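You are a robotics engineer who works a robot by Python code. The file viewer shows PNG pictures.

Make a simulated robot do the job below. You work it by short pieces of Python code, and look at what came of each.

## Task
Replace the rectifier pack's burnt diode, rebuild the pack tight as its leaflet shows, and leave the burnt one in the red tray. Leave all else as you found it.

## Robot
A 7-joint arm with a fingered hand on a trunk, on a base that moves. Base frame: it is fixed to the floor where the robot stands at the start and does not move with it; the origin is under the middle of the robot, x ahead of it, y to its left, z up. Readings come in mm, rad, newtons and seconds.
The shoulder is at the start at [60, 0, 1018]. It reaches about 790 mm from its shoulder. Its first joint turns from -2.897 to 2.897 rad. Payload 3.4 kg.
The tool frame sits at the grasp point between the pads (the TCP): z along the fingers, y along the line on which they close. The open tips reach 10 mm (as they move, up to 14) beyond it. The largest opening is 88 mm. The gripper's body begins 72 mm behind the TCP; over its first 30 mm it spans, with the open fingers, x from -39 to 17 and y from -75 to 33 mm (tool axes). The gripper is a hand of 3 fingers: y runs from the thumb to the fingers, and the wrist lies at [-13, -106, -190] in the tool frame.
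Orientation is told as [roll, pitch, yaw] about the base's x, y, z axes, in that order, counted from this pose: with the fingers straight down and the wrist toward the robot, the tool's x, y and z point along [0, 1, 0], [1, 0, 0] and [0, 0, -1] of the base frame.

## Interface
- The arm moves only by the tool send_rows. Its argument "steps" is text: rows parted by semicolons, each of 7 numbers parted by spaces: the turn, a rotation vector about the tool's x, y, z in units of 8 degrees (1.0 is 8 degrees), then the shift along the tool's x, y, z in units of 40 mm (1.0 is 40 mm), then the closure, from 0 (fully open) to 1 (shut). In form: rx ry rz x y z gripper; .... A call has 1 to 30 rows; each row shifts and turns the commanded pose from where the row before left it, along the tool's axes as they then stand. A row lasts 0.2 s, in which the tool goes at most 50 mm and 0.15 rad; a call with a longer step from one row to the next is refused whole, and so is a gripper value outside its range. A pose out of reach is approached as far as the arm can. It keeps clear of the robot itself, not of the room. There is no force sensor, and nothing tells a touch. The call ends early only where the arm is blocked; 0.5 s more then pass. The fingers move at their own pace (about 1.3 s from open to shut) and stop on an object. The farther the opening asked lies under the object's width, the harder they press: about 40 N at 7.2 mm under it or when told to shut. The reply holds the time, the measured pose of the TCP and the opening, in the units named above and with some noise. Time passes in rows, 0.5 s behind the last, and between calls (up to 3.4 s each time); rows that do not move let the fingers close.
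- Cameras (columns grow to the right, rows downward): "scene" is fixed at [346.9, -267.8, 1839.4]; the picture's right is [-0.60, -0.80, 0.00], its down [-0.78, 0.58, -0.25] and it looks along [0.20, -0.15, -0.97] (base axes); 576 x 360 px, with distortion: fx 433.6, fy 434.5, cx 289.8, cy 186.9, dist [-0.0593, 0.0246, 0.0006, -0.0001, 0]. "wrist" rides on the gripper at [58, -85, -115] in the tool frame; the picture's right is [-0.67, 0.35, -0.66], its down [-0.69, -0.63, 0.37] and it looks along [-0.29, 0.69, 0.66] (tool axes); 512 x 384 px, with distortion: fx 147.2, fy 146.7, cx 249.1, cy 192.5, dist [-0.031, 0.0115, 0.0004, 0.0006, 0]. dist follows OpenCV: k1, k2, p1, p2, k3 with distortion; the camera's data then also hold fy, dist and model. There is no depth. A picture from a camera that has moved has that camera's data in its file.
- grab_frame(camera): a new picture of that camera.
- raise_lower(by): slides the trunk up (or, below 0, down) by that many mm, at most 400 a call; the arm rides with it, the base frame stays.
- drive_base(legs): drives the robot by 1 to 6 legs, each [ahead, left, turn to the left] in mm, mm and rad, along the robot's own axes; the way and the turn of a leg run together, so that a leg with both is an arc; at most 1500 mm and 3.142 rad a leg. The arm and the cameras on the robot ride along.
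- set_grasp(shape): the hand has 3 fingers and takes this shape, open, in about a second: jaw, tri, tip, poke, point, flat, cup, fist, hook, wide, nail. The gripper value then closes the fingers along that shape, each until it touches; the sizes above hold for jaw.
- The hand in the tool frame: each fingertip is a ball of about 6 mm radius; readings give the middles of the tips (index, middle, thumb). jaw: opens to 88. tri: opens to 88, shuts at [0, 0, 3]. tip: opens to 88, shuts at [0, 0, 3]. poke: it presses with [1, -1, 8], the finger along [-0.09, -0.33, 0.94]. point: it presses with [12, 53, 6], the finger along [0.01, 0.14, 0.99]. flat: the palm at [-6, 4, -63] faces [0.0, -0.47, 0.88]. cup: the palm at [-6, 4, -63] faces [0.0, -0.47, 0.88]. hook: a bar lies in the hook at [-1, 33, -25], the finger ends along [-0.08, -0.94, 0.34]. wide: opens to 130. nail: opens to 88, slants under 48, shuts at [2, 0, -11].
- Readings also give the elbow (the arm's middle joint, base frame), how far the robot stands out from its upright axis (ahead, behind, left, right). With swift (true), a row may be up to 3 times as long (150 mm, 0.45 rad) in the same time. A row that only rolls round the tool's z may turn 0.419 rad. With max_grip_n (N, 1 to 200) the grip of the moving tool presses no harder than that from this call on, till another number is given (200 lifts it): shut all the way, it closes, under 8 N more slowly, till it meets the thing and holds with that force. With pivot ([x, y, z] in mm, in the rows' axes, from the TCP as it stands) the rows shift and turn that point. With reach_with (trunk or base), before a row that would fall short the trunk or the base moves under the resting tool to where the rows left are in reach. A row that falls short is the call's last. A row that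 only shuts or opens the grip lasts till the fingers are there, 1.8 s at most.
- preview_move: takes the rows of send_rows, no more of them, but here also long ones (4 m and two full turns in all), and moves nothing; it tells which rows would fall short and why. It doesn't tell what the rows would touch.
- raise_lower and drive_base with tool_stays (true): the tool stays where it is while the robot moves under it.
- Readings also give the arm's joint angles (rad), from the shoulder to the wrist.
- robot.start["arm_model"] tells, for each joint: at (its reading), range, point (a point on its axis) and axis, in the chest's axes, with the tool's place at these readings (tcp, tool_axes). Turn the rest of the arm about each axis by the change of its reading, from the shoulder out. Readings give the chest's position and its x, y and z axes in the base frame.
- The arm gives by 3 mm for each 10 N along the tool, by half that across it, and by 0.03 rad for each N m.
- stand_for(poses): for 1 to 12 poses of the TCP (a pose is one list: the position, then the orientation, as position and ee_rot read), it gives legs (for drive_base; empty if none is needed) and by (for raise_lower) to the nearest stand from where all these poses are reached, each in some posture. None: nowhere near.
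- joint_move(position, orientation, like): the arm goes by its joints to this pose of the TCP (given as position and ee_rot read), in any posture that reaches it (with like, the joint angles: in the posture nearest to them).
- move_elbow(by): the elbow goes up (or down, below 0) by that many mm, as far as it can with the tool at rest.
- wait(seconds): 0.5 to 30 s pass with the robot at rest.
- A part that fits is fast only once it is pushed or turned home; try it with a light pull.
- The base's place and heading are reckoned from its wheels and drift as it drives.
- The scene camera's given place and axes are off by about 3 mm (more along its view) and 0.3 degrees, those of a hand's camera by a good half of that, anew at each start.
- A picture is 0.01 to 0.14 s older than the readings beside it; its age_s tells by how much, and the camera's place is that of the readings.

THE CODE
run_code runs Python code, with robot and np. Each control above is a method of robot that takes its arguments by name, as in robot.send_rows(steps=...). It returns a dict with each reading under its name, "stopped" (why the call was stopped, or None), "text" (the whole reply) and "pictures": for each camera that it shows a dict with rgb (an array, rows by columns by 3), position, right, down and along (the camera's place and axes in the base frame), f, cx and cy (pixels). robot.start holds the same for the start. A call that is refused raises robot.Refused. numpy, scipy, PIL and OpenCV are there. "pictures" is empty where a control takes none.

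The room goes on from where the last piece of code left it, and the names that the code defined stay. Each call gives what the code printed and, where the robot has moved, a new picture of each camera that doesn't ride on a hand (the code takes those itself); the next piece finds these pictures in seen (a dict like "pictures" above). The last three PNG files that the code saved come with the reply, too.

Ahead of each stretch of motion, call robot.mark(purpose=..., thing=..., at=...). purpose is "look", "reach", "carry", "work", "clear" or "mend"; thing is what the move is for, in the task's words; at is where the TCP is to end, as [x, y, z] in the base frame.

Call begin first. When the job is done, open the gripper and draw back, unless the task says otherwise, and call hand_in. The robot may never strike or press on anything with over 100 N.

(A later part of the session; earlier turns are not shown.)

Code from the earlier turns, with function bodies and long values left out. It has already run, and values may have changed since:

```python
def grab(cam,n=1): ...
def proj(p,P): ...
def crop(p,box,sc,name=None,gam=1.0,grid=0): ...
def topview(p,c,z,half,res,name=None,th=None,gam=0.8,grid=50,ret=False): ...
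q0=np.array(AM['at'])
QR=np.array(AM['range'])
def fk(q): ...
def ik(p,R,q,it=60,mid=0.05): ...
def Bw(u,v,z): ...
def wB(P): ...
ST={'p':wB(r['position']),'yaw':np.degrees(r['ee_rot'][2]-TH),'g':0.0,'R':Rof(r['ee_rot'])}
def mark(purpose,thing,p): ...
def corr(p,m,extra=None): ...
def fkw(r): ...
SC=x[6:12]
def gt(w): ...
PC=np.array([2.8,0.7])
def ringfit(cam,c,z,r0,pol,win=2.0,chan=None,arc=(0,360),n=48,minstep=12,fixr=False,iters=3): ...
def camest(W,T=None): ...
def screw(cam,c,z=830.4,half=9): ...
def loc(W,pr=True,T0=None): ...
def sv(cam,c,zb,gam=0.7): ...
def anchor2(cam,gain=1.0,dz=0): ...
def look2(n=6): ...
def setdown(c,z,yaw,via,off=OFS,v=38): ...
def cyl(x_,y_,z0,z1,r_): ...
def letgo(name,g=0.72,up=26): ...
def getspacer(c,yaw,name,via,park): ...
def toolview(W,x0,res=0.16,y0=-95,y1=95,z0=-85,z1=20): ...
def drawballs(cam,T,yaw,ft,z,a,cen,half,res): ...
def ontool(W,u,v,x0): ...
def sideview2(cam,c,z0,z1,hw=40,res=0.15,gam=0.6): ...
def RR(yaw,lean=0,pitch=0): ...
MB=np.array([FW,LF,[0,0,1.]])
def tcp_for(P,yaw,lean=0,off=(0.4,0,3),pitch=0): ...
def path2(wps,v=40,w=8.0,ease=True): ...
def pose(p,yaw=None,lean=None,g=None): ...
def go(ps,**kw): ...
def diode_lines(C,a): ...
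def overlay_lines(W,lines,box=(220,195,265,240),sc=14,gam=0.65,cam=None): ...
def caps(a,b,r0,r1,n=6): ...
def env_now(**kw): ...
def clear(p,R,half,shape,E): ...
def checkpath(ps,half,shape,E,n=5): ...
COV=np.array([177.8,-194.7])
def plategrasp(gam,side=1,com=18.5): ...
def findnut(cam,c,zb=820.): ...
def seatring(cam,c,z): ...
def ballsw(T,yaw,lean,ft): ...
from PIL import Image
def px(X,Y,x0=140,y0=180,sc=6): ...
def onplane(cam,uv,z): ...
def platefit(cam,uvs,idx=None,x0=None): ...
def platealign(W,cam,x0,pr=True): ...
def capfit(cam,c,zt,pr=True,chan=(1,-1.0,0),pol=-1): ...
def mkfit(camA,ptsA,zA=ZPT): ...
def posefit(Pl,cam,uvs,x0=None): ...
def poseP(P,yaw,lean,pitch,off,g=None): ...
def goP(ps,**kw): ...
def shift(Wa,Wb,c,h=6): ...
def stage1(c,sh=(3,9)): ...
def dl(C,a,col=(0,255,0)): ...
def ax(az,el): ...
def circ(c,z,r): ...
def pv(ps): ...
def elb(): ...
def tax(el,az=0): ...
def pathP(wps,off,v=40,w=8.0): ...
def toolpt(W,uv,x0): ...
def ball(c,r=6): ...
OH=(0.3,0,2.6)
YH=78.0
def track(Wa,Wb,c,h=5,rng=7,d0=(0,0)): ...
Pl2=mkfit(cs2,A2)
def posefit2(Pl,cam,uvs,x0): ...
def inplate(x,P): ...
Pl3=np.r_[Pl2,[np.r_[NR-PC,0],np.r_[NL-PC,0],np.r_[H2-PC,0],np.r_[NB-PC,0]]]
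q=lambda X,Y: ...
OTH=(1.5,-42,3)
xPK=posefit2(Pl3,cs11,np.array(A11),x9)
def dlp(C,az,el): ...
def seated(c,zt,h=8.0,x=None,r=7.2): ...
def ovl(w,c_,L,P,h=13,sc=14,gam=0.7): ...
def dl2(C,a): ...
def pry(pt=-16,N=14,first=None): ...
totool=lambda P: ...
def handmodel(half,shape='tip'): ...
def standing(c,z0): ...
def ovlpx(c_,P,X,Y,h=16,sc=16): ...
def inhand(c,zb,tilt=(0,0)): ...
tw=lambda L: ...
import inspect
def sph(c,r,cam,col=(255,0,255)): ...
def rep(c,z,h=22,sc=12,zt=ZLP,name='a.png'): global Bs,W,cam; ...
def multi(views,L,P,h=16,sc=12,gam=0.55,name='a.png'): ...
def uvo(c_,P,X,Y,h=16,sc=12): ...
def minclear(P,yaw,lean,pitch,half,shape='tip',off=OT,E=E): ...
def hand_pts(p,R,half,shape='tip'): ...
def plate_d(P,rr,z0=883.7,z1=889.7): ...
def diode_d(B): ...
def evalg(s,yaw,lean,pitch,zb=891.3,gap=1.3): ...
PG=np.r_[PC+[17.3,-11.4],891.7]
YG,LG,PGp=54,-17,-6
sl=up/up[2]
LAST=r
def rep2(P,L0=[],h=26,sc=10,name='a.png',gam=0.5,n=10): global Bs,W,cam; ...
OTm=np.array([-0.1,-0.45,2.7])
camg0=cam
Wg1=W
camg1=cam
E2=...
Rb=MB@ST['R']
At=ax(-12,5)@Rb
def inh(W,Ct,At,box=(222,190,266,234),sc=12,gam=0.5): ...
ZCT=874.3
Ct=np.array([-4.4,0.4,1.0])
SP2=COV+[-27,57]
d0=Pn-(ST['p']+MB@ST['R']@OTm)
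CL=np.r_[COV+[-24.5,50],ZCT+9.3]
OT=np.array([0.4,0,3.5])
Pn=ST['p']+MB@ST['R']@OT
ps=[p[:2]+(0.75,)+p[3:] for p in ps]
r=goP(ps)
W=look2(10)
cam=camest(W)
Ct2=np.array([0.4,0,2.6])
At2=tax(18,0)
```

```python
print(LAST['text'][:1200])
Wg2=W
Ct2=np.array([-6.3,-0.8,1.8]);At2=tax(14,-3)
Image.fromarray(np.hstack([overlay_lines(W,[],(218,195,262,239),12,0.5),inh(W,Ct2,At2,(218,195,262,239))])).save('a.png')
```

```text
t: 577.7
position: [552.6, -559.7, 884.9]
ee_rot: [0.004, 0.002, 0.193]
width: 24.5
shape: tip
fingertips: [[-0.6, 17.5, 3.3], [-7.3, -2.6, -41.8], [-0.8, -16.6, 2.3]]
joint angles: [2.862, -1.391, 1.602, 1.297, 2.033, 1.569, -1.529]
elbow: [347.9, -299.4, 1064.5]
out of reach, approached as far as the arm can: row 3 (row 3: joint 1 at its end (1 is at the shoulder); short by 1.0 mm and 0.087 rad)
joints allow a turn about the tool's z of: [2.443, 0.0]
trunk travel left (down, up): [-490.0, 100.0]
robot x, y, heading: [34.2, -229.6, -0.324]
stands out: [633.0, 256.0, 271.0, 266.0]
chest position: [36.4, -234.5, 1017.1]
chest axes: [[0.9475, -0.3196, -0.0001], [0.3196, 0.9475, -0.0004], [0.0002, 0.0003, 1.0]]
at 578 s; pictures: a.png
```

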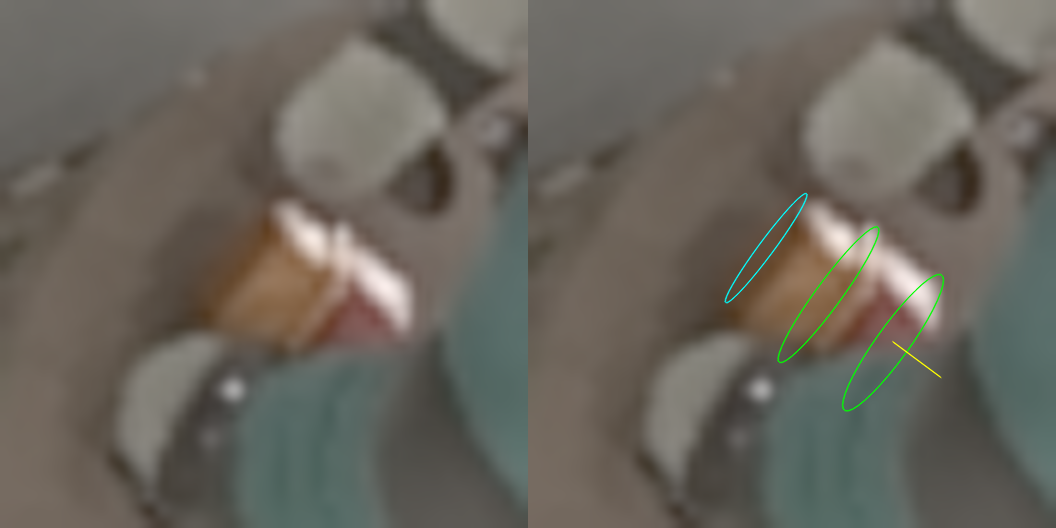

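```python
W=look2(16)
box=(222,203,258,239)
cands=[((-6.8,-1.5,2.2),(14,0)),((-6.3,-1.0,3.2),(0,0)),((-6.3,-0.6,3.6),(-6,-4)),((-6.8,-1.0,2.8),(6,5))]
ims=[overlay_lines(W,[],box,14,0.45)]+[inh(W,np.array(c),tax(*a),box,14,0.45) for c,a in cands]
S=grab('scene',8);u=np.round(proj(corr(S,SC),Bw(*CL))).astype(int)
ims.append(crop(S,(u[0]-18,u[1]-18,u[0]+18,u[1]+18),14,gam=0.6))
Image.fromarray(np.vstack([np.hstack(ims[:3]),np.hstack(ims[3:])])).save('a.png')
```

```text
at 578 s; pictures: a.png
```

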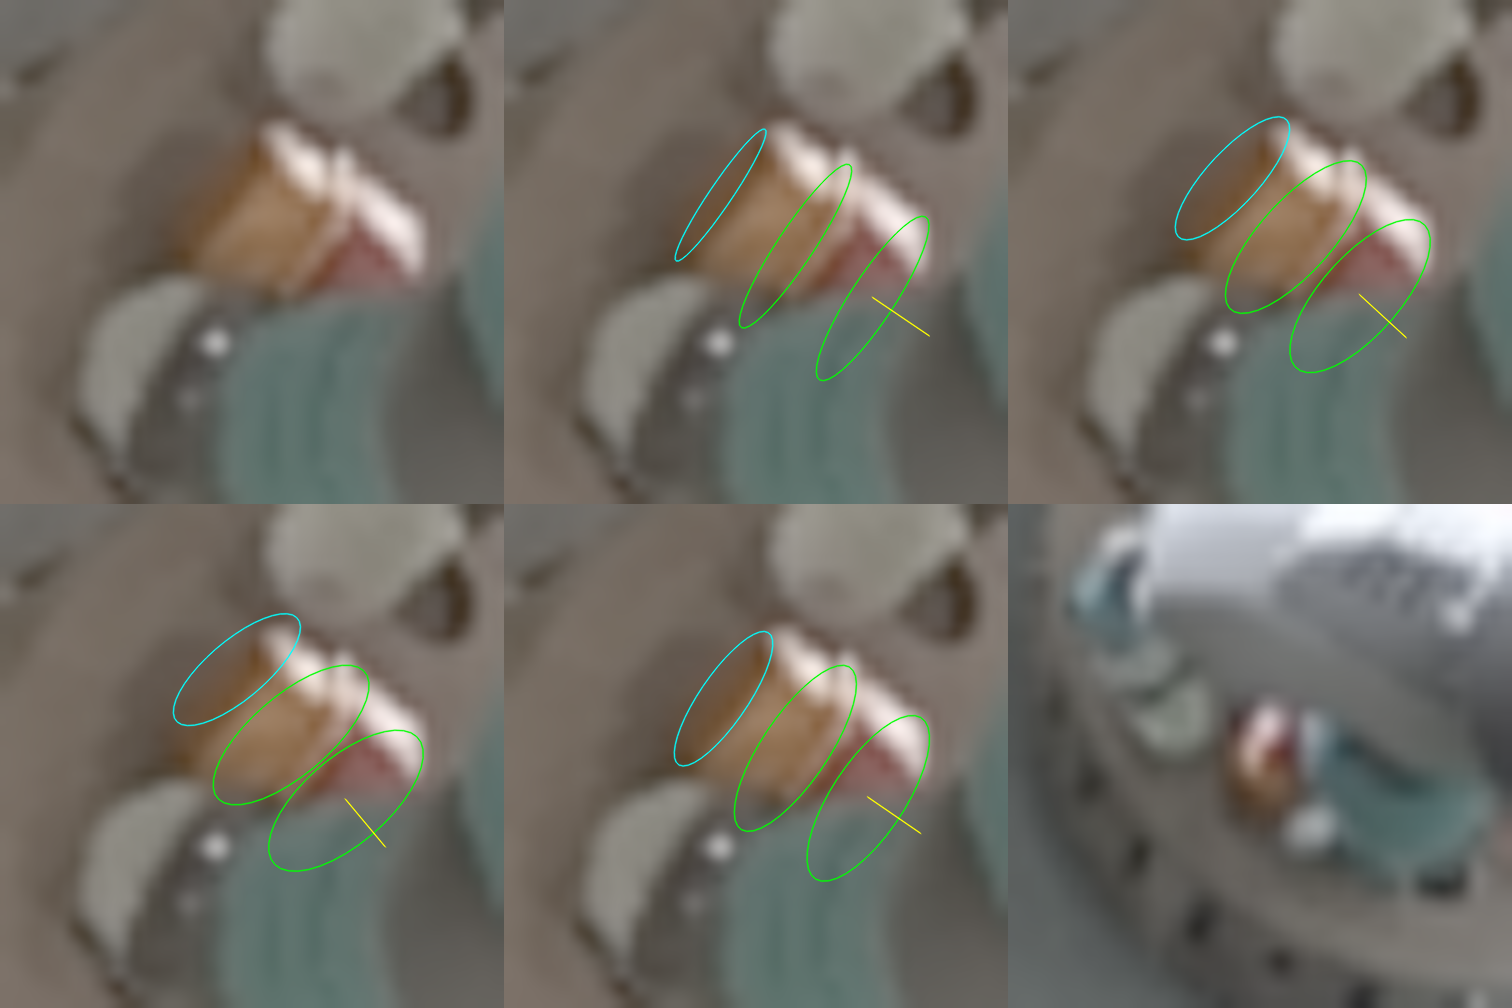

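```python
ST.update(p=np.array([150.8,-141.8,885.3]),yaw=30.2,R=RR(30.2,0,0),lean=0,pitch=0)
Rb=MB@ST['R']
Cw=ST['p']+Rb@np.array([-7,-1.6,2.5]);print(Cw-np.r_[COV,ZCT])
OTm=np.array([-0.3,0.3,2.8])
Pg=np.r_[Cw[:2],ST['p'][2]-2.8]
ps=pathP([(Pg,28,0,0,0.75)],OTm,4)
print(len(ps),pv(ps));r=goP(ps)
W=look2(10);print(W['est']-W['cmd'])
Image.fromarray(np.hstack([overlay_lines(W,[],(218,195,262,239),12,0.5),inh(W,np.array([-0.3,0.3,2.5]),tax(11,2),(218,195,262,239))])).save('a.png')
```

```text
[-24.86  46.05   8.5 ]
2 would fall short: row 2 (row 2: joint 1 at its end (1 is at the shoulder); short by 5.0 mm and 0.017 rad; another posture of the arm reaches the last pose; with reach_with the robot looks for a place from which the rows are in reach)
t 578.7 TCP [ 152.58 -143.64  885.4 ] cmd [ 152.53 -148.53  885.3 ] yaw 29.3 cmd 28.0 tilt [0.005, 0.0] w 23.2 q [2.864, -1.391, 1.602, 1.297, 2.033, 1.559, -1.517] trunk [-490.0, 100.0] 
[-0.55  4.65  0.07]
at 579 s; pictures: scene, a.png
```

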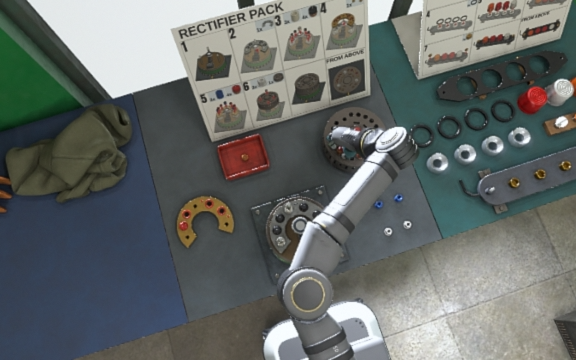

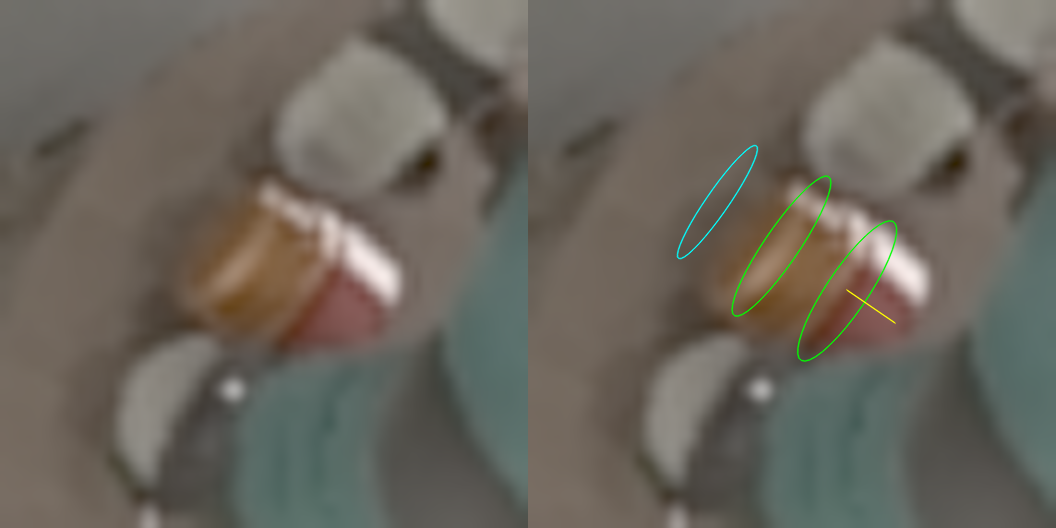

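```python
Wg3=W
ST.update(p=np.array([152.3,-143.7,885.4]),yaw=29.3,R=RR(29.3,0,0),lean=0,pitch=0)
box=(222,203,258,239)
cands=[((-4.6,-1.5,2.4),(12,0)),((-4.8,-2.0,2.0),(16,3)),((-4.6,-1.2,2.8),(6,3))]
Image.fromarray(np.hstack([inh(W,np.array(c),tax(*a),box,14,0.45) for c,a in cands])).save('a.png')
Cw=ST['p']+MB@ST['R']@np.array([-4.7,-1.6,2.4]);print(Cw-np.r_[COV,ZCT])
Pg=np.r_[Cw[:2],ST['p'][2]-2.8]
for yaw in (30,26,22,18):
    for lean in (0,-4):
        for pitch in (-8,-4,0,4):
            t=pv(pathP([(Pg,yaw,lean,pitch,0.75)],OTm,4));print(yaw,lean,pitch,t[:20],t[t.find('short by'):][:32] if 'short by' in t else '')
```

```text
[-24.6   46.12   8.7 ]
30 0 -8 every row is in reac 
30 0 -4 would fall short: ro short by 4.0 mm and 0.035 rad; a
30 0 0 would fall short: ro short by 4.0 mm and 0.0 rad; ano
30 0 4 would fall short: ro short by 4.0 mm and 0.035 rad; a
30 -4 -8 would fall short: ro short by 4.0 mm and 0.087 rad; a
30 -4 -4 would fall short: ro short by 4.0 mm and 0.052 rad; a
30 -4 0 would fall short: ro short by 4.0 mm and 0.035 rad; a
30 -4 4 would fall short: ro short by 4.0 mm and 0.052 rad; a
26 0 -8 every row is in reac 
26 0 -4 every row is in reac 
26 0 0 every row is in reac 
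26 0 4 would fall short: ro short by 4.0 mm and 0.052 rad; a
26 -4 -8 would fall short: ro short by 4.0 mm and 0.087 rad; a
26 -4 -4 would fall short: ro short by 4.0 mm and 0.07 rad; an
26 -4 0 would fall short: ro short by 4.0 mm and 0.052 rad; a
26 -4 4 would fall short: ro short by 4.0 mm and 0.052 rad; a
22 0 -8 every row is in reac 
22 0 -4 every row is in reac 
22 0 0 every row is in reac 
22 0 4 every row is in reac 
22 -4 -8 every row is in reac 
22 -4 -4 every row is in reac 
22 -4 0 would fall short: ro short by 4.0 mm and 0.07 rad; an
22 -4 4 would fall short: ro short by 4.0 mm and 0.087 rad; a
18 0 -8 every row is in reac 
18 0 -4 every row is in reac 
18 0 0 every row is in reac 
18 0 4 every row is in reac 
18 -4 -8 every row is in reac 
18 -4 -4 every row is in reac 
18 -4 0 every row is in reac 
18 -4 4 would fall short: ro short by 4.0 mm and 0.122 rad; a
at 579 s; pictures: scene, a.png
```

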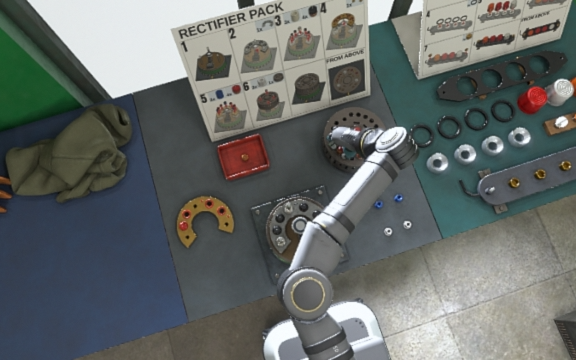

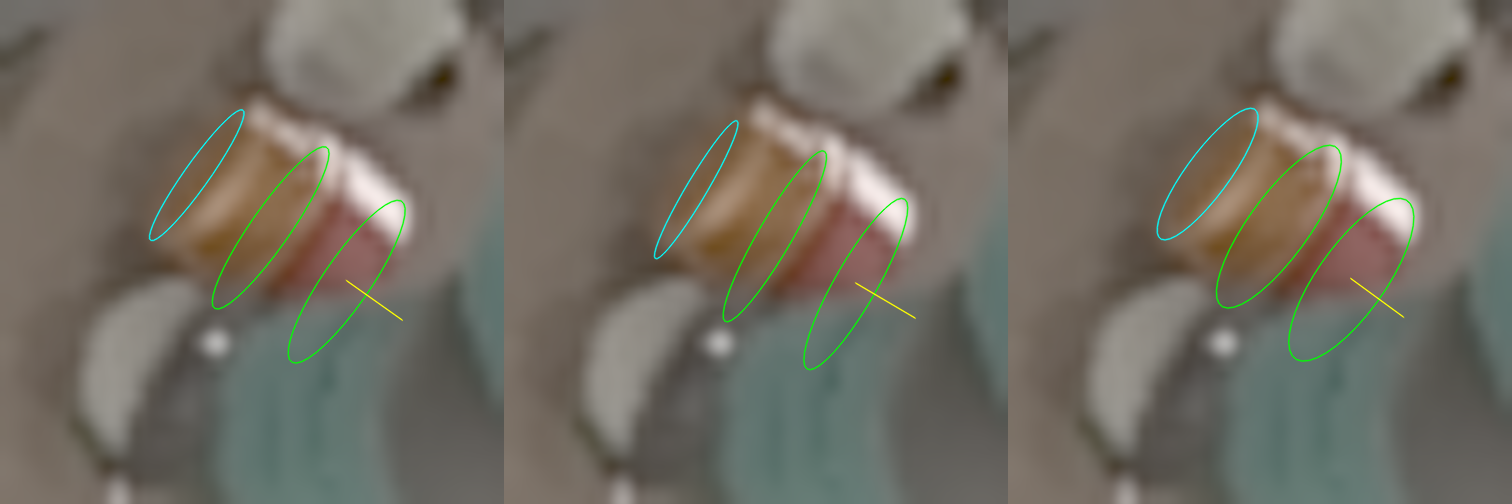

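```python
Cw=ST['p']+MB@ST['R']@np.array([-5.0,-1.7,2.9])
Pg=np.r_[Cw[:2],ST['p'][2]-2.9]
ps=pathP([(Pg,26,0,-2,0.75)],OTm,3)
t=pv(ps);print(t);assert t.startswith('every')
mark('reach','red diode from the pit',ps[-1][0])
r=goP(ps+[poseP(Pg,26,0,-2,OTm,gt(7))],max_grip_n=6);print(r['fingertips'],r['width'],'short' in r['text'])
W=look2(10);print(W['est']-W['cmd']);Wg4=W
box=(222,200,258,236)
Image.fromarray(np.hstack([overlay_lines(W,[],box,14,0.5),inh(W,np.array([0.3,0,2.8]),tax(4,4),box,14)])).save('a.png')
```

```text
every row is in reach
t 580.9 TCP [ 152.98 -150.6   885.1 ] cmd [ 152.78 -148.8   885.29] yaw 25.5 cmd 26.0 tilt [0.001, -0.035] w 13.3 q [2.854, -1.34, 1.663, 1.347, 2.005, 1.487, -1.524] trunk [-490.0, 100.0] 
[[-0.2, 9.3, 2.7], [-6.7, -3.3, -44.0], [0.7, -13.1, 2.1]] 13.3 False
[-0.25 -1.69  0.69]
at 581 s; pictures: scene, a.png
```

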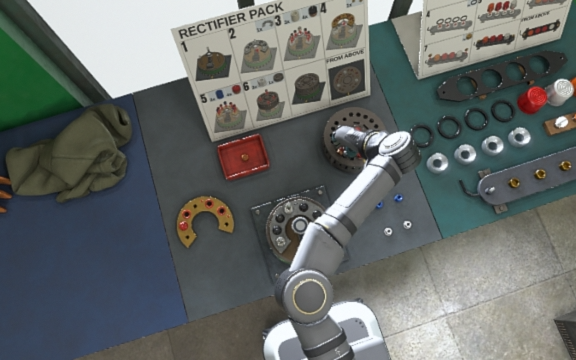

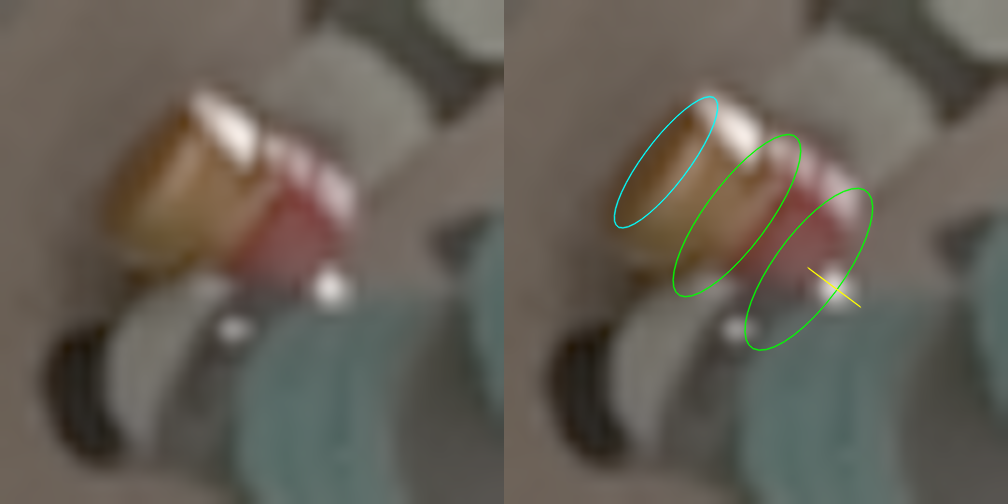

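```python
ST['p']=W['est'].copy()
Ct=np.array([0.8,-1.8,2.6])
def orient(yaw,lean,pitch): 
    R=RR(yaw,lean,pitch);return (MB@R)[2]
print(orient(50,77,0),orient(50,77,4))
SP2=COV+[-28,56.5]
Pn=ST['p']+MB@ST['R']@Ct
mark('carry','red diode from the pit',np.r_[SP2,ZCT+11])
ps=pathP([(Pn+[0,1,14],26,3,-1,None,8),(np.r_[SP2,ZCT+32],38,42,0,None),(np.r_[SP2,ZCT+19],50,77,0,None)],Ct,12)
checkpath(ps[3:],11.5,'tip',E2);t=pv(ps);print(len(ps),t);assert t.startswith('every')
r=goP(ps);print(r['fingertips'],r['width'],'short' in r['text'])
W=look2(10);cam=camest(W);print(W['est']-W['cmd']);Wg5=W
Cw=W['est']+MB@ST['R']@Ct;print(Cw-np.r_[COV,ZCT])
Image.fromarray(np.hstack([overlay_lines(W,[],box,14,0.5),inh(W,Ct,tax(4,2),box,14)])).save('a.png')
Image.fromarray(sideview2(cam,Cw[:2],860,915,hw=30,res=0.08,gam=0.6)).save('b.png')
```

```text
[-0.97  0.   -0.22] [-0.97 -0.02 -0.22]
  clearance [(('wrist', 'studR'), 6.8, 8), (('index', 'cover'), 12.9, 9), (('thumb', 'cover'), 12.9, 9), (('camera', 'housing'), 13.3, 7), (('camera', 'sR'), 14.9, 9)]
13 would fall short: row 12, 13 (row 12: joint 5, 7 at its end (1 is at the shoulder); short by 4.0 mm and 0.105 rad; another posture of the arm reaches the last pose; with reach_with the robot looks for a place from which the rows are in reach)
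Traceback (most recent call last):
  File "code221", line 10, in <module>
    checkpath(ps[3:],11.5,'tip',E2);t=pv(ps);print(len(ps),t);assert t.startswith('every')
                                                                     ~~~~~~~~~~~~^^^^^^^^^
AssertionError
at 581 s; pictures: scene
```

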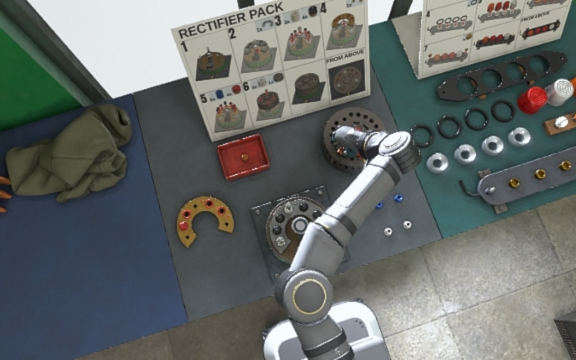

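```python
for yaw in (30,40,50,60,70,80):
    for lean in (72,77):
        ps=pathP([(Pn+[0,1,14],26,3,-1,None,8),(np.r_[SP2,ZCT+32],(26+yaw)/2,42,0,None),(np.r_[SP2,ZCT+19],yaw,lean,0,None),(np.r_[SP2,ZCT+11],yaw,lean,0,None)],Ct,12)
        t=pv(ps);print(yaw,lean,t[:110],minclear(np.r_[SP2,ZCT+11],yaw,lean,0,12,off=Ct,E={k:v for k,v in E2.items() if k!='cover'})[1])
```

```text
30 72 would fall short: row 12 (row 12: joint 2, 5 at its end (1 is at the shoulder); short by 7.0 mm and 0.07 rad;  [(('wrist', 'studR'), -38.5), (('wrist', 'bearing'), -14.8), (('camera', 'studR'), -3.5)]
30 77 would fall short: row 12 (row 12: joint 2, 5 at its end (1 is at the shoulder); short by 9.0 mm and 0.087 rad; [(('wrist', 'studR'), -39.7), (('wrist', 'bearing'), -21.1), (('wrist', 'regulator'), -20.2)]
40 72 would fall short: row 12 (row 12: joint 2, 5 at its end (1 is at the shoulder); short by 8.0 mm and 0.07 rad;  [(('wrist', 'studR'), -19.7), (('camera', 'studR'), 10.3), (('wrist', 'regulator'), 15.1)]
40 77 would fall short: row 11, 12 (row 11: joint 2, 5 at its end (1 is at the shoulder); short by 3.0 mm and 0.052  [(('wrist', 'studR'), -22.0), (('wrist', 'regulator'), 2.6), (('camera', 'studR'), 8.5)]
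50 72 would fall short: row 12 (row 12: joint 2, 5, 7 at its end (1 is at the shoulder); short by 7.0 mm and 0.07 ra [(('wrist', 'studR'), 10.8), (('camera', 'sR'), 19.1), (('thumb', 'd3'), 29.1)]
50 77 would fall short: row 12, 13 (row 12: joint 5, 7 at its end (1 is at the shoulder); short by 2.0 mm and 0.07 r [(('wrist', 'studR'), 8.0), (('camera', 'sR'), 10.7), (('thumb', 'd3'), 29.3)]
60 72 would fall short: row 13 (row 13: joint 2, 5, 7 at its end (1 is at the shoulder); short by 10.0 mm and 0.087  [(('camera', 'sR'), 9.8), (('thumb', 'd3'), 25.5), (('thumb', 'knob'), 29.9)]
60 77 would fall short: row 12, 13 (row 12: joint 2, 5, 7 at its end (1 is at the shoulder); short by 3.0 mm and 0.0 [(('camera', 'sR'), -0.4), (('thumb', 'd3'), 25.7), (('camera', 'sB'), 28.8)]
70 72 would fall short: row 12, 13 (row 12: joint 2, 7 at its end (1 is at the shoulder); short by 2.0 mm and 0.052  [(('camera', 'sB'), 13.8), (('camera', 'sR'), 14.8), (('thumb', 'd3'), 21.6)]
70 77 would fall short: row 13, 14 (row 13: joint 2, 7 at its end (1 is at the shoulder); short by 4.0 mm and 0.14 r [(('camera', 'sB'), 4.7), (('camera', 'sR'), 6.9), (('thumb', 'd3'), 21.8)]
80 72 would fall short: row 13, 14 (row 13: joint 2, 7 at its end (1 is at the shoulder); short by 3.0 mm and 0.122  [(('camera', 'sB'), 4.0), (('thumb', 'd3'), 16.4), (('thenar', 'd3'), 18.6)]
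80 77 would fall short: row 13, 14, 15 (row 13: joint 2, 7 at its end (1 is at the shoulder); short by 3.0 mm and 0. [(('camera', 'sB'), -8.2), (('thumb', 'd3'), 16.6), (('thenar', 'd3'), 19.2)]
at 581 s; pictures: scene
```

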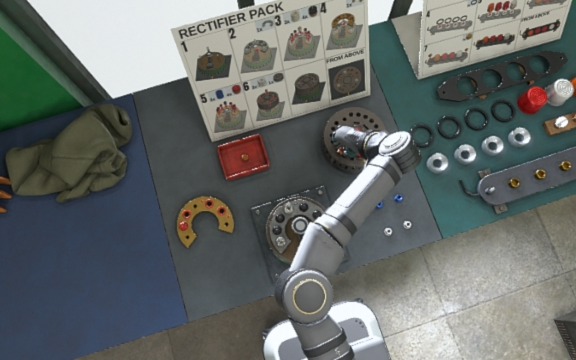

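```python
AM=robot.start['arm_model'];print(AM)
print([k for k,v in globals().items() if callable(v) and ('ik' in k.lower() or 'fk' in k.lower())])
print(LAST['chest position'],LAST['chest axes'],LAST['elbow'],wB(LAST['elbow']),wB(LAST['chest position']))
```

```text
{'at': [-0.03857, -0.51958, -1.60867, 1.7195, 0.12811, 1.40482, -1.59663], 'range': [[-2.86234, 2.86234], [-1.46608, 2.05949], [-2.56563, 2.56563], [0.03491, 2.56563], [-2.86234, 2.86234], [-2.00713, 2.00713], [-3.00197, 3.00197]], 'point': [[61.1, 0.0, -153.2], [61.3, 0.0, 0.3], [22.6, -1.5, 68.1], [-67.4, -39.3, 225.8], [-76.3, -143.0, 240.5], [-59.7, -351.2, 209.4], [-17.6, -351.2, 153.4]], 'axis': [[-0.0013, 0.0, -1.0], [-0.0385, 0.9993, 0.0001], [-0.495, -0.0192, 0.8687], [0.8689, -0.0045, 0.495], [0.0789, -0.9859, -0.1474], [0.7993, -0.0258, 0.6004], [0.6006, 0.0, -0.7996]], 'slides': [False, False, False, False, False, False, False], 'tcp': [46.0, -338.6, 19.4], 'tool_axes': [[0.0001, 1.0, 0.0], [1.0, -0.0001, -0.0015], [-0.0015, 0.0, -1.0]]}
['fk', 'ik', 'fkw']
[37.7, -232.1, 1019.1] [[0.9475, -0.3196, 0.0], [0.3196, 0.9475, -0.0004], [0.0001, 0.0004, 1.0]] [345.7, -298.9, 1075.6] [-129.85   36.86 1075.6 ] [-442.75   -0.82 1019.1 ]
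at 581 s; pictures: none, as the robot has not moved
```

```python
def postures(p,R,dz=0,n=30,seed=0,near=None):
    A=np.array(LAST['chest axes']).T;c=np.array(LAST['chest position'])+[0,0,dz]
    pc=A.T@(Bw(*p)-c);Rc=A.T@R;rng=np.random.default_rng(seed);out=[]
    qn=np.array(LAST['joint angles'])
    for i in range(n):
        q=np.clip(qn+rng.normal(0,0.7,7),QR[:,0]+.05,QR[:,1]-.05) if near else rng.uniform(QR[:,0],QR[:,1])
        q,e=ik(pc,Rc,q)
        if e<2:
            mg=np.minimum(q-QR[:,0],QR[:,1]-q).min();el=wB(c+A@fk(q)[2][3])
            if all(np.abs(q-o[1]).max()>0.35 for o in out): out.append((mg,q,el))
    return sorted(out,key=lambda o:-o[0])
for nm,sp,yaw,lean,dz in(('old3',COV+[-52,8],50,75,0),('L',SP2,50,77,0),('L',SP2,50,77,-80),('L',SP2,50,77,80),('L',SP2,56,77,-80),('R',COV+[-28,-58],70,77,0)):
    print(nm,yaw,lean,dz)
    for mg,q,el in postures(tcp_for(np.r_[sp,ZCT+11],yaw,lean,Ct),RR(yaw,lean),dz,n=14,near=True)[:3]: print('   %.2f'%mg,q,el)
```

```text
old3 50 75 0
L 50 77 0
L 50 77 -80
L 50 77 80
L 56 77 -80
R 70 77 0
at 581 s; pictures: none, as the robot has not moved
```

```python
print(QR,q0,LAST['joint angles'],fkw(LAST),wB(LAST['position']))
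A=np.array(LAST['chest axes']).T;c=np.array(LAST['chest position'])
qn=np.array(LAST['joint angles'])
for sp,yaw,lean in((COV+[-52,8],50,75),(SP2,50,77)):
  q=qn.copy()
  for l in np.linspace(0,1,12):
    R=RR(26+(yaw-26)*l,lean*l);p=tcp_for(np.r_[sp,ZCT+11],26+(yaw-26)*l,lean*l,Ct)
    q,e=ik(A.T@(Bw(*p)-c),A.T@R,q);print(round(l,2),q,round(e,1))
```

```text
[[-2.86  2.86]
 [-1.47  2.06]
 [-2.57  2.57]
 [ 0.03  2.57]
 [-2.86  2.86]
 [-2.01  2.01]
 [-3.    3.  ]] [-0.04 -0.52 -1.61  1.72  0.13  1.4  -1.6 ] [2.854, -1.34, 1.663, 1.347, 2.005, 1.487, -1.524] (array([ 154.27, -149.38,  886.08]), array([ 0.  , -0.03,  0.11])) [ 152.98 -150.6   885.1 ]
0.0 [ 2.84 -1.23  1.76  1.37  1.85  1.48 -1.63] 70.1
0.09 [ 2.84 -1.16  1.8   1.46  1.8   1.36 -1.76] 24.4
0.18 [ 2.81 -1.1   1.83  1.55  1.79  1.24 -1.91] 0.0
0.27 [ 2.74 -1.08  1.82  1.65  1.84  1.16 -2.06] 0.0
0.36 [ 2.67 -1.07  1.81  1.74  1.92  1.1  -2.22] 0.0
0.45 [ 2.61 -1.08  1.8   1.83  2.04  1.06 -2.4 ] 0.0
0.55 [ 2.56 -1.13  1.77  1.9   2.19  1.07 -2.56] 0.0
0.64 [ 2.51 -1.19  1.76  1.97  2.36  1.1  -2.72] 0.0
0.73 [ 2.48 -1.27  1.75  2.03  2.54  1.15 -2.85] 0.0
0.82 [ 2.46 -1.35  1.77  2.07  2.71  1.2  -2.98] 0.0
0.91 [ 2.44 -1.45  1.77  2.11  2.84  1.28 -2.98] 23.7
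1.0 [ 2.43 -1.45  1.81  2.13  2.84  1.33 -2.98] 83.6
0.0 [ 2.84 -1.16  1.85  1.36  1.76  1.34 -1.55] 6.2
0.09 [ 2.77 -1.12  1.85  1.45  1.75  1.25 -1.68] 0.0
0.18 [ 2.7  -1.09  1.84  1.55  1.77  1.15 -1.81] 0.0
0.27 [ 2.62 -1.07  1.83  1.64  1.82  1.06 -1.97] 0.0
0.36 [ 2.55 -1.06  1.83  1.73  1.91  0.99 -2.14] 0.0
0.45 [ 2.49 -1.08  1.81  1.81  2.04  0.94 -2.32] 0.0
0.55 [ 2.42 -1.13  1.78  1.89  2.21  0.94 -2.5 ] 0.0
0.64 [ 2.37 -1.21  1.76  1.96  2.4   0.97 -2.66] 0.0
0.73 [ 2.33 -1.3   1.75  2.02  2.59  1.01 -2.8 ] 0.0
0.82 [ 2.31 -1.38  1.76  2.06  2.78  1.06 -2.94] 0.0
0.91 [ 2.29 -1.45  1.78  2.09  2.84  1.12 -2.98] 37.9
1.0 [ 2.27 -1.45  1.82  2.13  2.84  1.17 -2.98] 96.5
at 581 s; pictures: none, as the robot has not moved
```

```python
def maxlean(sp,yaw,dz,z=ZCT+11):
    A=np.array(LAST['chest axes']).T;c=np.array(LAST['chest position'])+[0,0,dz];q=np.array(LAST['joint angles']);best=None
    for l in np.r_[np.linspace(10,55,5),np.arange(58,90,3)]:
        y=26+(yaw-26)*min(1,l/55);R=RR(y,l);p=tcp_for(np.r_[sp,z],y,l,Ct)
        q2,e=ik(A.T@(Bw(*p)-c),A.T@R,q,it=40)
        if e>2 and l>50: break
        q=q2;best=(l,q,wB(c+A@fk(q)[2][3]),wB(c+A@fk(q)[2][5]))
    return best
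for yaw in (50,65,80):
    for dz in (-200,-100,0,100):
        b=maxlean(SP2,yaw,dz);print(yaw,dz,b[0],b[1],b[2].round(),b[3].round())
```

```text
50 -200 88.0 [ 2.23 -1.44  1.35  2.12  2.83  1.18 -2.98] [-199.  184.  861.] [-64. -95. 905.]
50 -100 76.0 [ 2.25 -1.42  1.55  2.13  2.82  1.18 -2.98] [-195.  180.  960.] [ -58. -100.  945.]
50 0 64.0 [ 2.35 -1.4   1.76  2.06  2.79  1.17 -2.98] [-178.  162. 1056.] [ -45. -111.  982.]
50 100 43.75 [ 2.53 -1.37  1.96  1.85  2.55  1.05 -2.76] [-153.  124. 1159.] [ -11. -125. 1034.]
65 -200 85.0 [ 2.44 -1.38  1.36  2.03  2.81  1.57 -2.98] [-167.  141.  875.] [ -67. -152.  915.]
65 -100 73.0 [ 2.46 -1.43  1.53  2.03  2.76  1.56 -2.98] [-162.  138.  958.] [ -58. -156.  954.]
65 0 58.0 [ 2.55 -1.38  1.74  1.93  2.59  1.49 -2.98] [-150.  117. 1062.] [ -36. -167.  999.]
65 100 43.75 [ 2.64 -1.37  1.97  1.79  2.47  1.25 -2.89] [-141.   97. 1158.] [ -10. -158. 1034.]
80 -200 64.0 [ 2.68 -0.84  1.64  1.65  2.05  1.6  -2.98] [-192.   57.  992.] [ -33. -212.  982.]
80 -100 55.0 [ 2.74 -1.04  1.71  1.69  2.12  1.65 -2.98] [-159.   60. 1046.] [ -16. -215. 1007.]
80 0 43.75 [ 2.7  -1.17  1.83  1.73  2.16  1.46 -2.86] [-147.   74. 1112.] [  -3. -191. 1034.]
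80 100 43.75 [ 2.76 -1.39  1.97  1.69  2.39  1.43 -2.98] [-130.   68. 1152.] [  -3. -191. 1034.]
at 581 s; pictures: none, as the robot has not moved
```

```python
mark('mend','red diode from the pit',np.r_[COV+[-29,50],ZCT+11])
Pn=ST['p']+MB@ST['R']@Ct;print(Pn-np.r_[COV,ZCT])
PL=np.r_[COV+[-29,50.5],Pn[2]]
g0=ST['g']
ps1=pathP([(Pn+[-1,1,4],18,0,-1,None),(PL+[0,0,4],-12,0,0,None),(PL+[0,0,-0.3],-20,0,0,None)],Ct,3)
sv=dict(ST)
ST.update(p=ps1[-1][0],yaw=-20,R=RR(-20),lean=0,pitch=0,g=0.79)
OB=np.array([0.0,0.3,2.7])
ps2=pathP([(PL,-20,-30,0,0.79)],OB,3)
ST.update(sv)
ps=ps1+[poseP(PL+[0,0,-0.3],-20,0,0,Ct,0.79)]+ps2
checkpath(ps,14.5,'tip',{k:v for k,v in E2.items() if k!='cover'});t=pv(ps);print(len(ps),t);assert t.startswith('every')
r=goP(ps);print(r['fingertips'],r['width'],'short' in r['text'])
W=look2(10);cam=camest(W);print(W['est']-W['cmd']);Wg5=W
Image.fromarray(np.hstack([overlay_lines(W,[],box,14,0.5),inh(W,OB,tax(34,2),box,14)])).save('a.png')
```

```text
[-27.16  44.18   9.02]
  clearance [(('middle', 'knob'), 5.5, 13), (('middle', 'd1'), 7.7, 13), (('thumb', 'd3'), 13.6, 0), (('index', 'knob'), 13.7, 13), (('middle', 'd3'), 16.6, 13)]
14 every row is in reach
t 584.8 TCP [ 146.95 -146.33  886.  ] cmd [ 148.06 -145.37  885.66] yaw -20.7 cmd -20.0 tilt [0.521, 0.003] w 19.5 q [2.817, -1.066, 1.936, 1.613, 1.913, 1.161, -0.89] trunk [-490.0, 100.0] 
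[[0.1, 13.3, 2.9], [-7.3, -2.3, -49.1], [0.7, -16.6, 2.9]] 19.5 False
[-0.78 -0.57  1.04]
at 585 s; pictures: scene, a.png
```

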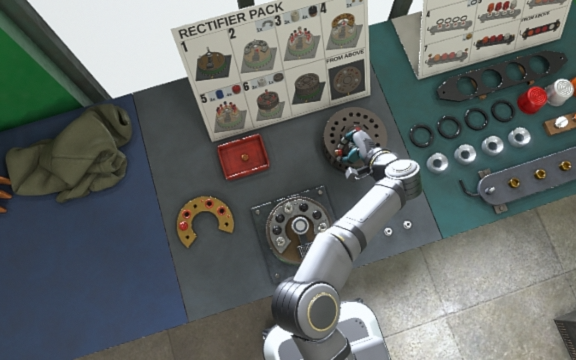

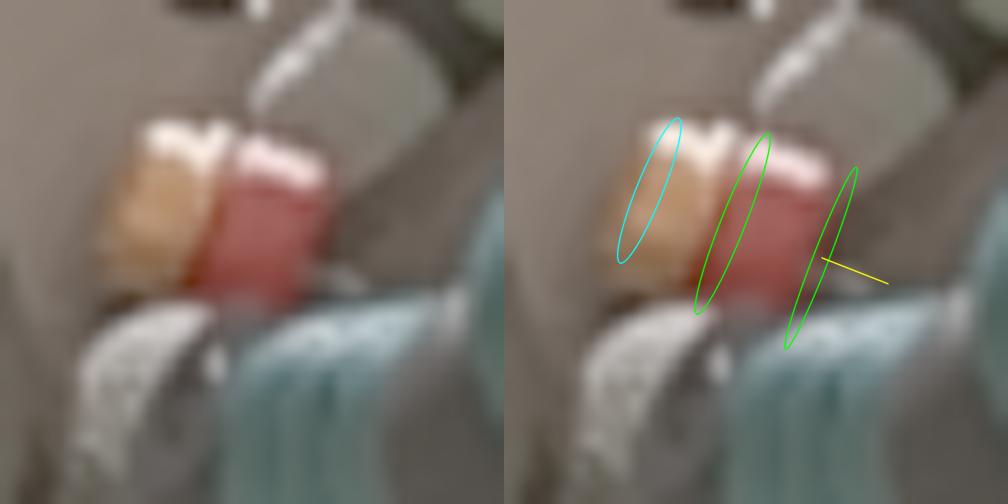

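```python
Pn=ST['p']+MB@ST['R']@OB+MB@ST['R']@np.array([0.5,0.5,0.3])+[0,0,-1.2]
r=goP([poseP(Pn,-20,-30,0,OB,0.79),poseP(Pn,-20,-30,0,OB,gt(7))],max_grip_n=6);print(r['fingertips'],r['width'])
W=look2(10);print(W['est']-W['cmd']);ST['p']=W['est'].copy()
Ct=np.array([0.5,-1.2,3.0]);Pn=ST['p']+MB@ST['R']@Ct
Image.fromarray(np.hstack([overlay_lines(W,[],box,14,0.5),inh(W,Ct,tax(34,2),box,14)])).save('b.png')
mark('carry','red diode from the pit',np.r_[SP2,ZCT+11])
ps=pathP([(Pn+[0,1,10],-16,-24,0,None,6),(np.r_[SP2,ZCT+26],16,14,0,None),(np.r_[SP2,ZCT+18],50,56,0,None)],Ct,12)
checkpath(ps[3:],11.5,'tip',E2);t=pv(ps);print(len(ps),t);assert t.startswith('every')
r=goP(ps);print(r['fingertips'],r['width'],'short' in r['text'])
W=look2(10);cam=camest(W);print(W['est']-W['cmd']);Wg6=W
Cw=W['est']+MB@ST['R']@Ct;print(Cw-np.r_[COV,ZCT])
Image.fromarray(np.hstack([overlay_lines(W,[],box,14,0.5),inh(W,Ct,tax(34,2),box,14)])).save('a.png')
Image.fromarray(sideview2(cam,Cw[:2],860,915,hw=30,res=0.08,gam=0.6)).save('c.png')
```

```text
t 586.2 TCP [ 148.43 -145.4   884.3 ] cmd [ 148.73 -144.99  884.45] yaw -20.7 cmd -20.0 tilt [0.521, 0.003] w 14.1 q [2.819, -1.07, 1.937, 1.607, 1.915, 1.159, -0.887] trunk [-490.0, 100.0] 
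[[-0.4, 11.1, 2.8], [-8.2, -2.7, -44.2], [0.8, -11.5, 1.3]] 14.1
[-0.35 -0.22  0.47]
  clearance [(('index', 'cover'), 11.7, 12), (('thumb', 'cover'), 11.8, 12), (('camera', 'studR'), 19.1, 9), (('middle', 'd1'), 23.7, 0), (('middle', 'knob'), 26.9, 0)]
16 every row is in reach
t 589.9 TCP [ 149.2 -135.4  893.3] cmd [ 148.88 -135.86  894.39] yaw 49.5 cmd 50.0 tilt [-0.981, 0.005] w 14.3 q [2.384, -1.276, 1.745, 2.002, 2.55, 1.133, -2.864] trunk [-490.0, 100.0] 
[[0.0, 11.3, 2.8], [-8.2, -2.3, -44.9], [0.8, -11.5, 1.3]] 14.3 False
[-0.13  1.02 -0.45]
[-28.13  57.52  17.55]
at 590 s; pictures: scene, b.png, a.png, c.png
```

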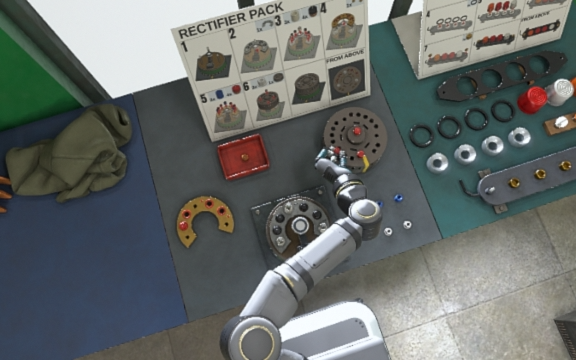

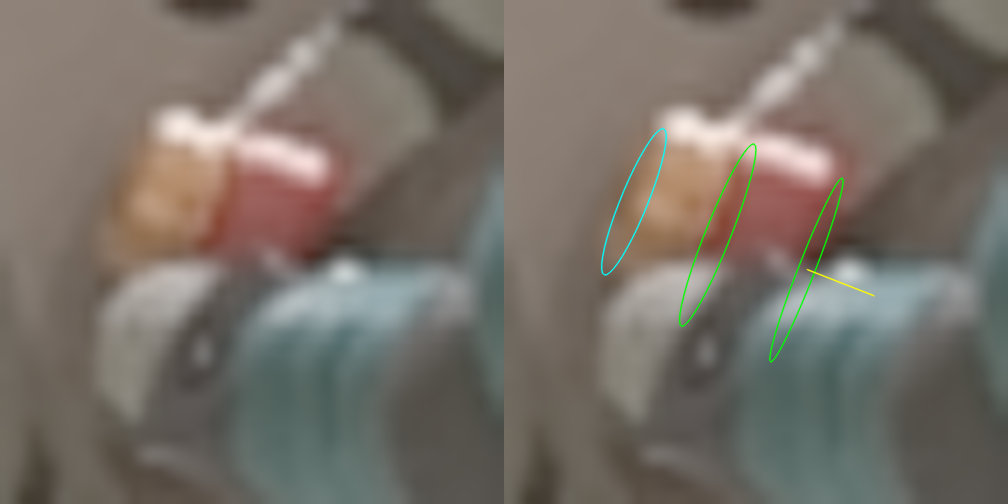

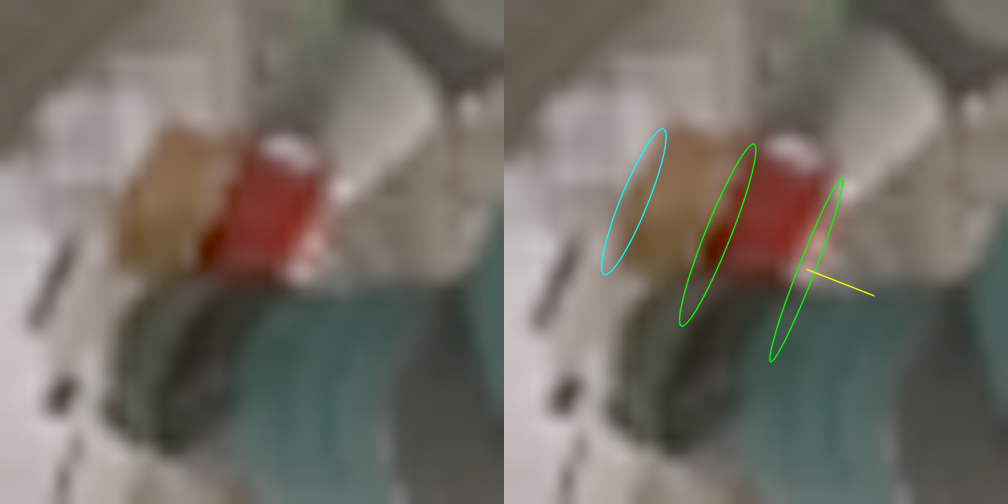

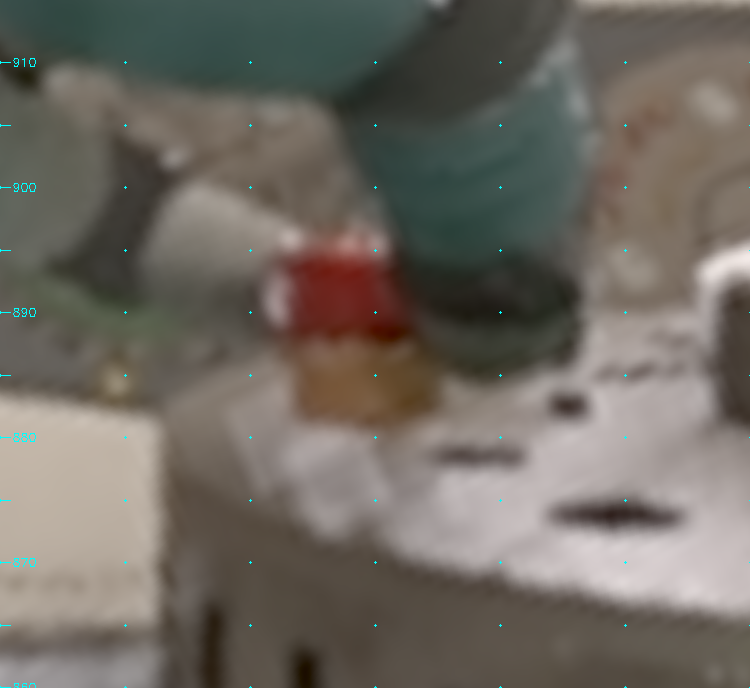

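```python
Pn=ST['p']+MB@ST['R']@Ct
P1=Pn+[0.5,-1,-7.3]
ps=pathP([(P1,50,56,0,None)],Ct,2)
t=pv(ps);assert t.startswith('every'),t
r=goP(ps);W=look2(10);cam=camest(W);Cw=W['est']+MB@ST['R']@Ct;print(Cw-np.r_[COV,ZCT],r['fingertips'])
Image.fromarray(sideview2(cam,Cw[:2],860,905,hw=30,res=0.08,gam=0.6)).save('c.png')
```

```text
t 591.1 TCP [ 149.71 -135.96  886.8 ] cmd [ 149.38 -136.86  887.09] yaw 49.5 cmd 50.0 tilt [-0.981, 0.003] w 14.4 q [2.393, -1.286, 1.759, 1.998, 2.567, 1.133, -2.873] trunk [-490.0, 100.0] 
[-27.68  56.36  10.64] [[0.0, 11.3, 2.8], [-8.2, -2.3, -44.9], [0.8, -11.5, 1.3]]
at 591 s; pictures: scene, c.png
```

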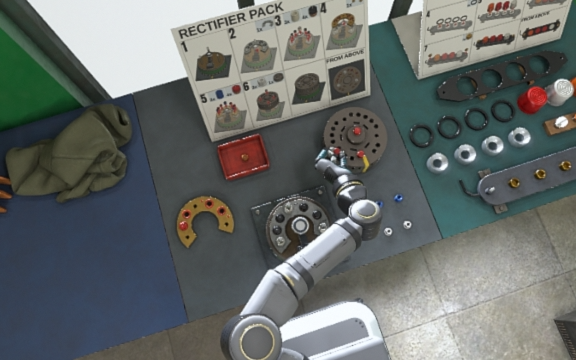

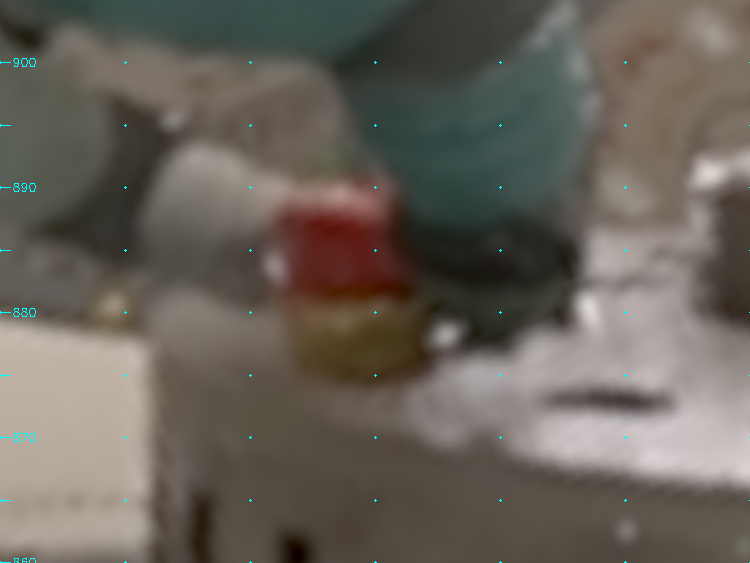

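```python
Pn=ST['p']+MB@ST['R']@Ct+[0,0,-0.7]
r=goP([poseP(Pn,50,56,0,Ct),poseP(Pn,50,56,0,Ct),poseP(Pn,50,56,0,Ct,0.70)])
W=look2(8);cam=camest(W);Wg7=W;camg7=cam
Image.fromarray(sideview2(cam,Cw[:2],860,905,hw=30,res=0.08,gam=0.6)).save('c.png')
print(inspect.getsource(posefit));print(Pl2,Pl3,xPK,OH,OTH,YH)
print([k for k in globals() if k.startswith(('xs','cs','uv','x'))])
```

```text
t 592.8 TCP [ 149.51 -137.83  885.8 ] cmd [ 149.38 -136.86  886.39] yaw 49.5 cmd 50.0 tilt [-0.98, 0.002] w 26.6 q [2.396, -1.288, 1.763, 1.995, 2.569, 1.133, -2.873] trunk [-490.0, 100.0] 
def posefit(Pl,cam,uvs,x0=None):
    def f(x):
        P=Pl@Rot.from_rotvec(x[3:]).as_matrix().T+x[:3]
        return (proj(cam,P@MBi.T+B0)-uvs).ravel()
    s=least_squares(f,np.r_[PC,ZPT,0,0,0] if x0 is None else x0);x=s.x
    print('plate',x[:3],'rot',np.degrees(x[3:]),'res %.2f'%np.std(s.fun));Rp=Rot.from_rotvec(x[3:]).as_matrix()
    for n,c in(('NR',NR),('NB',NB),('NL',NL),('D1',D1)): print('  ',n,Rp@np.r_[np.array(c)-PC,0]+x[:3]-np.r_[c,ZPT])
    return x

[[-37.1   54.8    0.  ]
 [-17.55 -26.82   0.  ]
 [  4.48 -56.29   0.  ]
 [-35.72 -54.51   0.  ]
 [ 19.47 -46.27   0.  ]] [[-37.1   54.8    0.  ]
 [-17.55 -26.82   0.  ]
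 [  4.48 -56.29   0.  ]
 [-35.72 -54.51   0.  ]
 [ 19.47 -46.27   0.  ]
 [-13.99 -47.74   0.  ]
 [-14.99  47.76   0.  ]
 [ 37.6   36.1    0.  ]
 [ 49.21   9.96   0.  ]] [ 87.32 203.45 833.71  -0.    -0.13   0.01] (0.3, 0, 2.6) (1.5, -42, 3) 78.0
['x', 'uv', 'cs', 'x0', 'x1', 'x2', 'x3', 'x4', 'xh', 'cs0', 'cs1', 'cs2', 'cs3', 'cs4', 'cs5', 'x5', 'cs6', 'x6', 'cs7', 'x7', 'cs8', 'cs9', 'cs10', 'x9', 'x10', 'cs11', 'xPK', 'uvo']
at 593 s; pictures: scene, c.png
```

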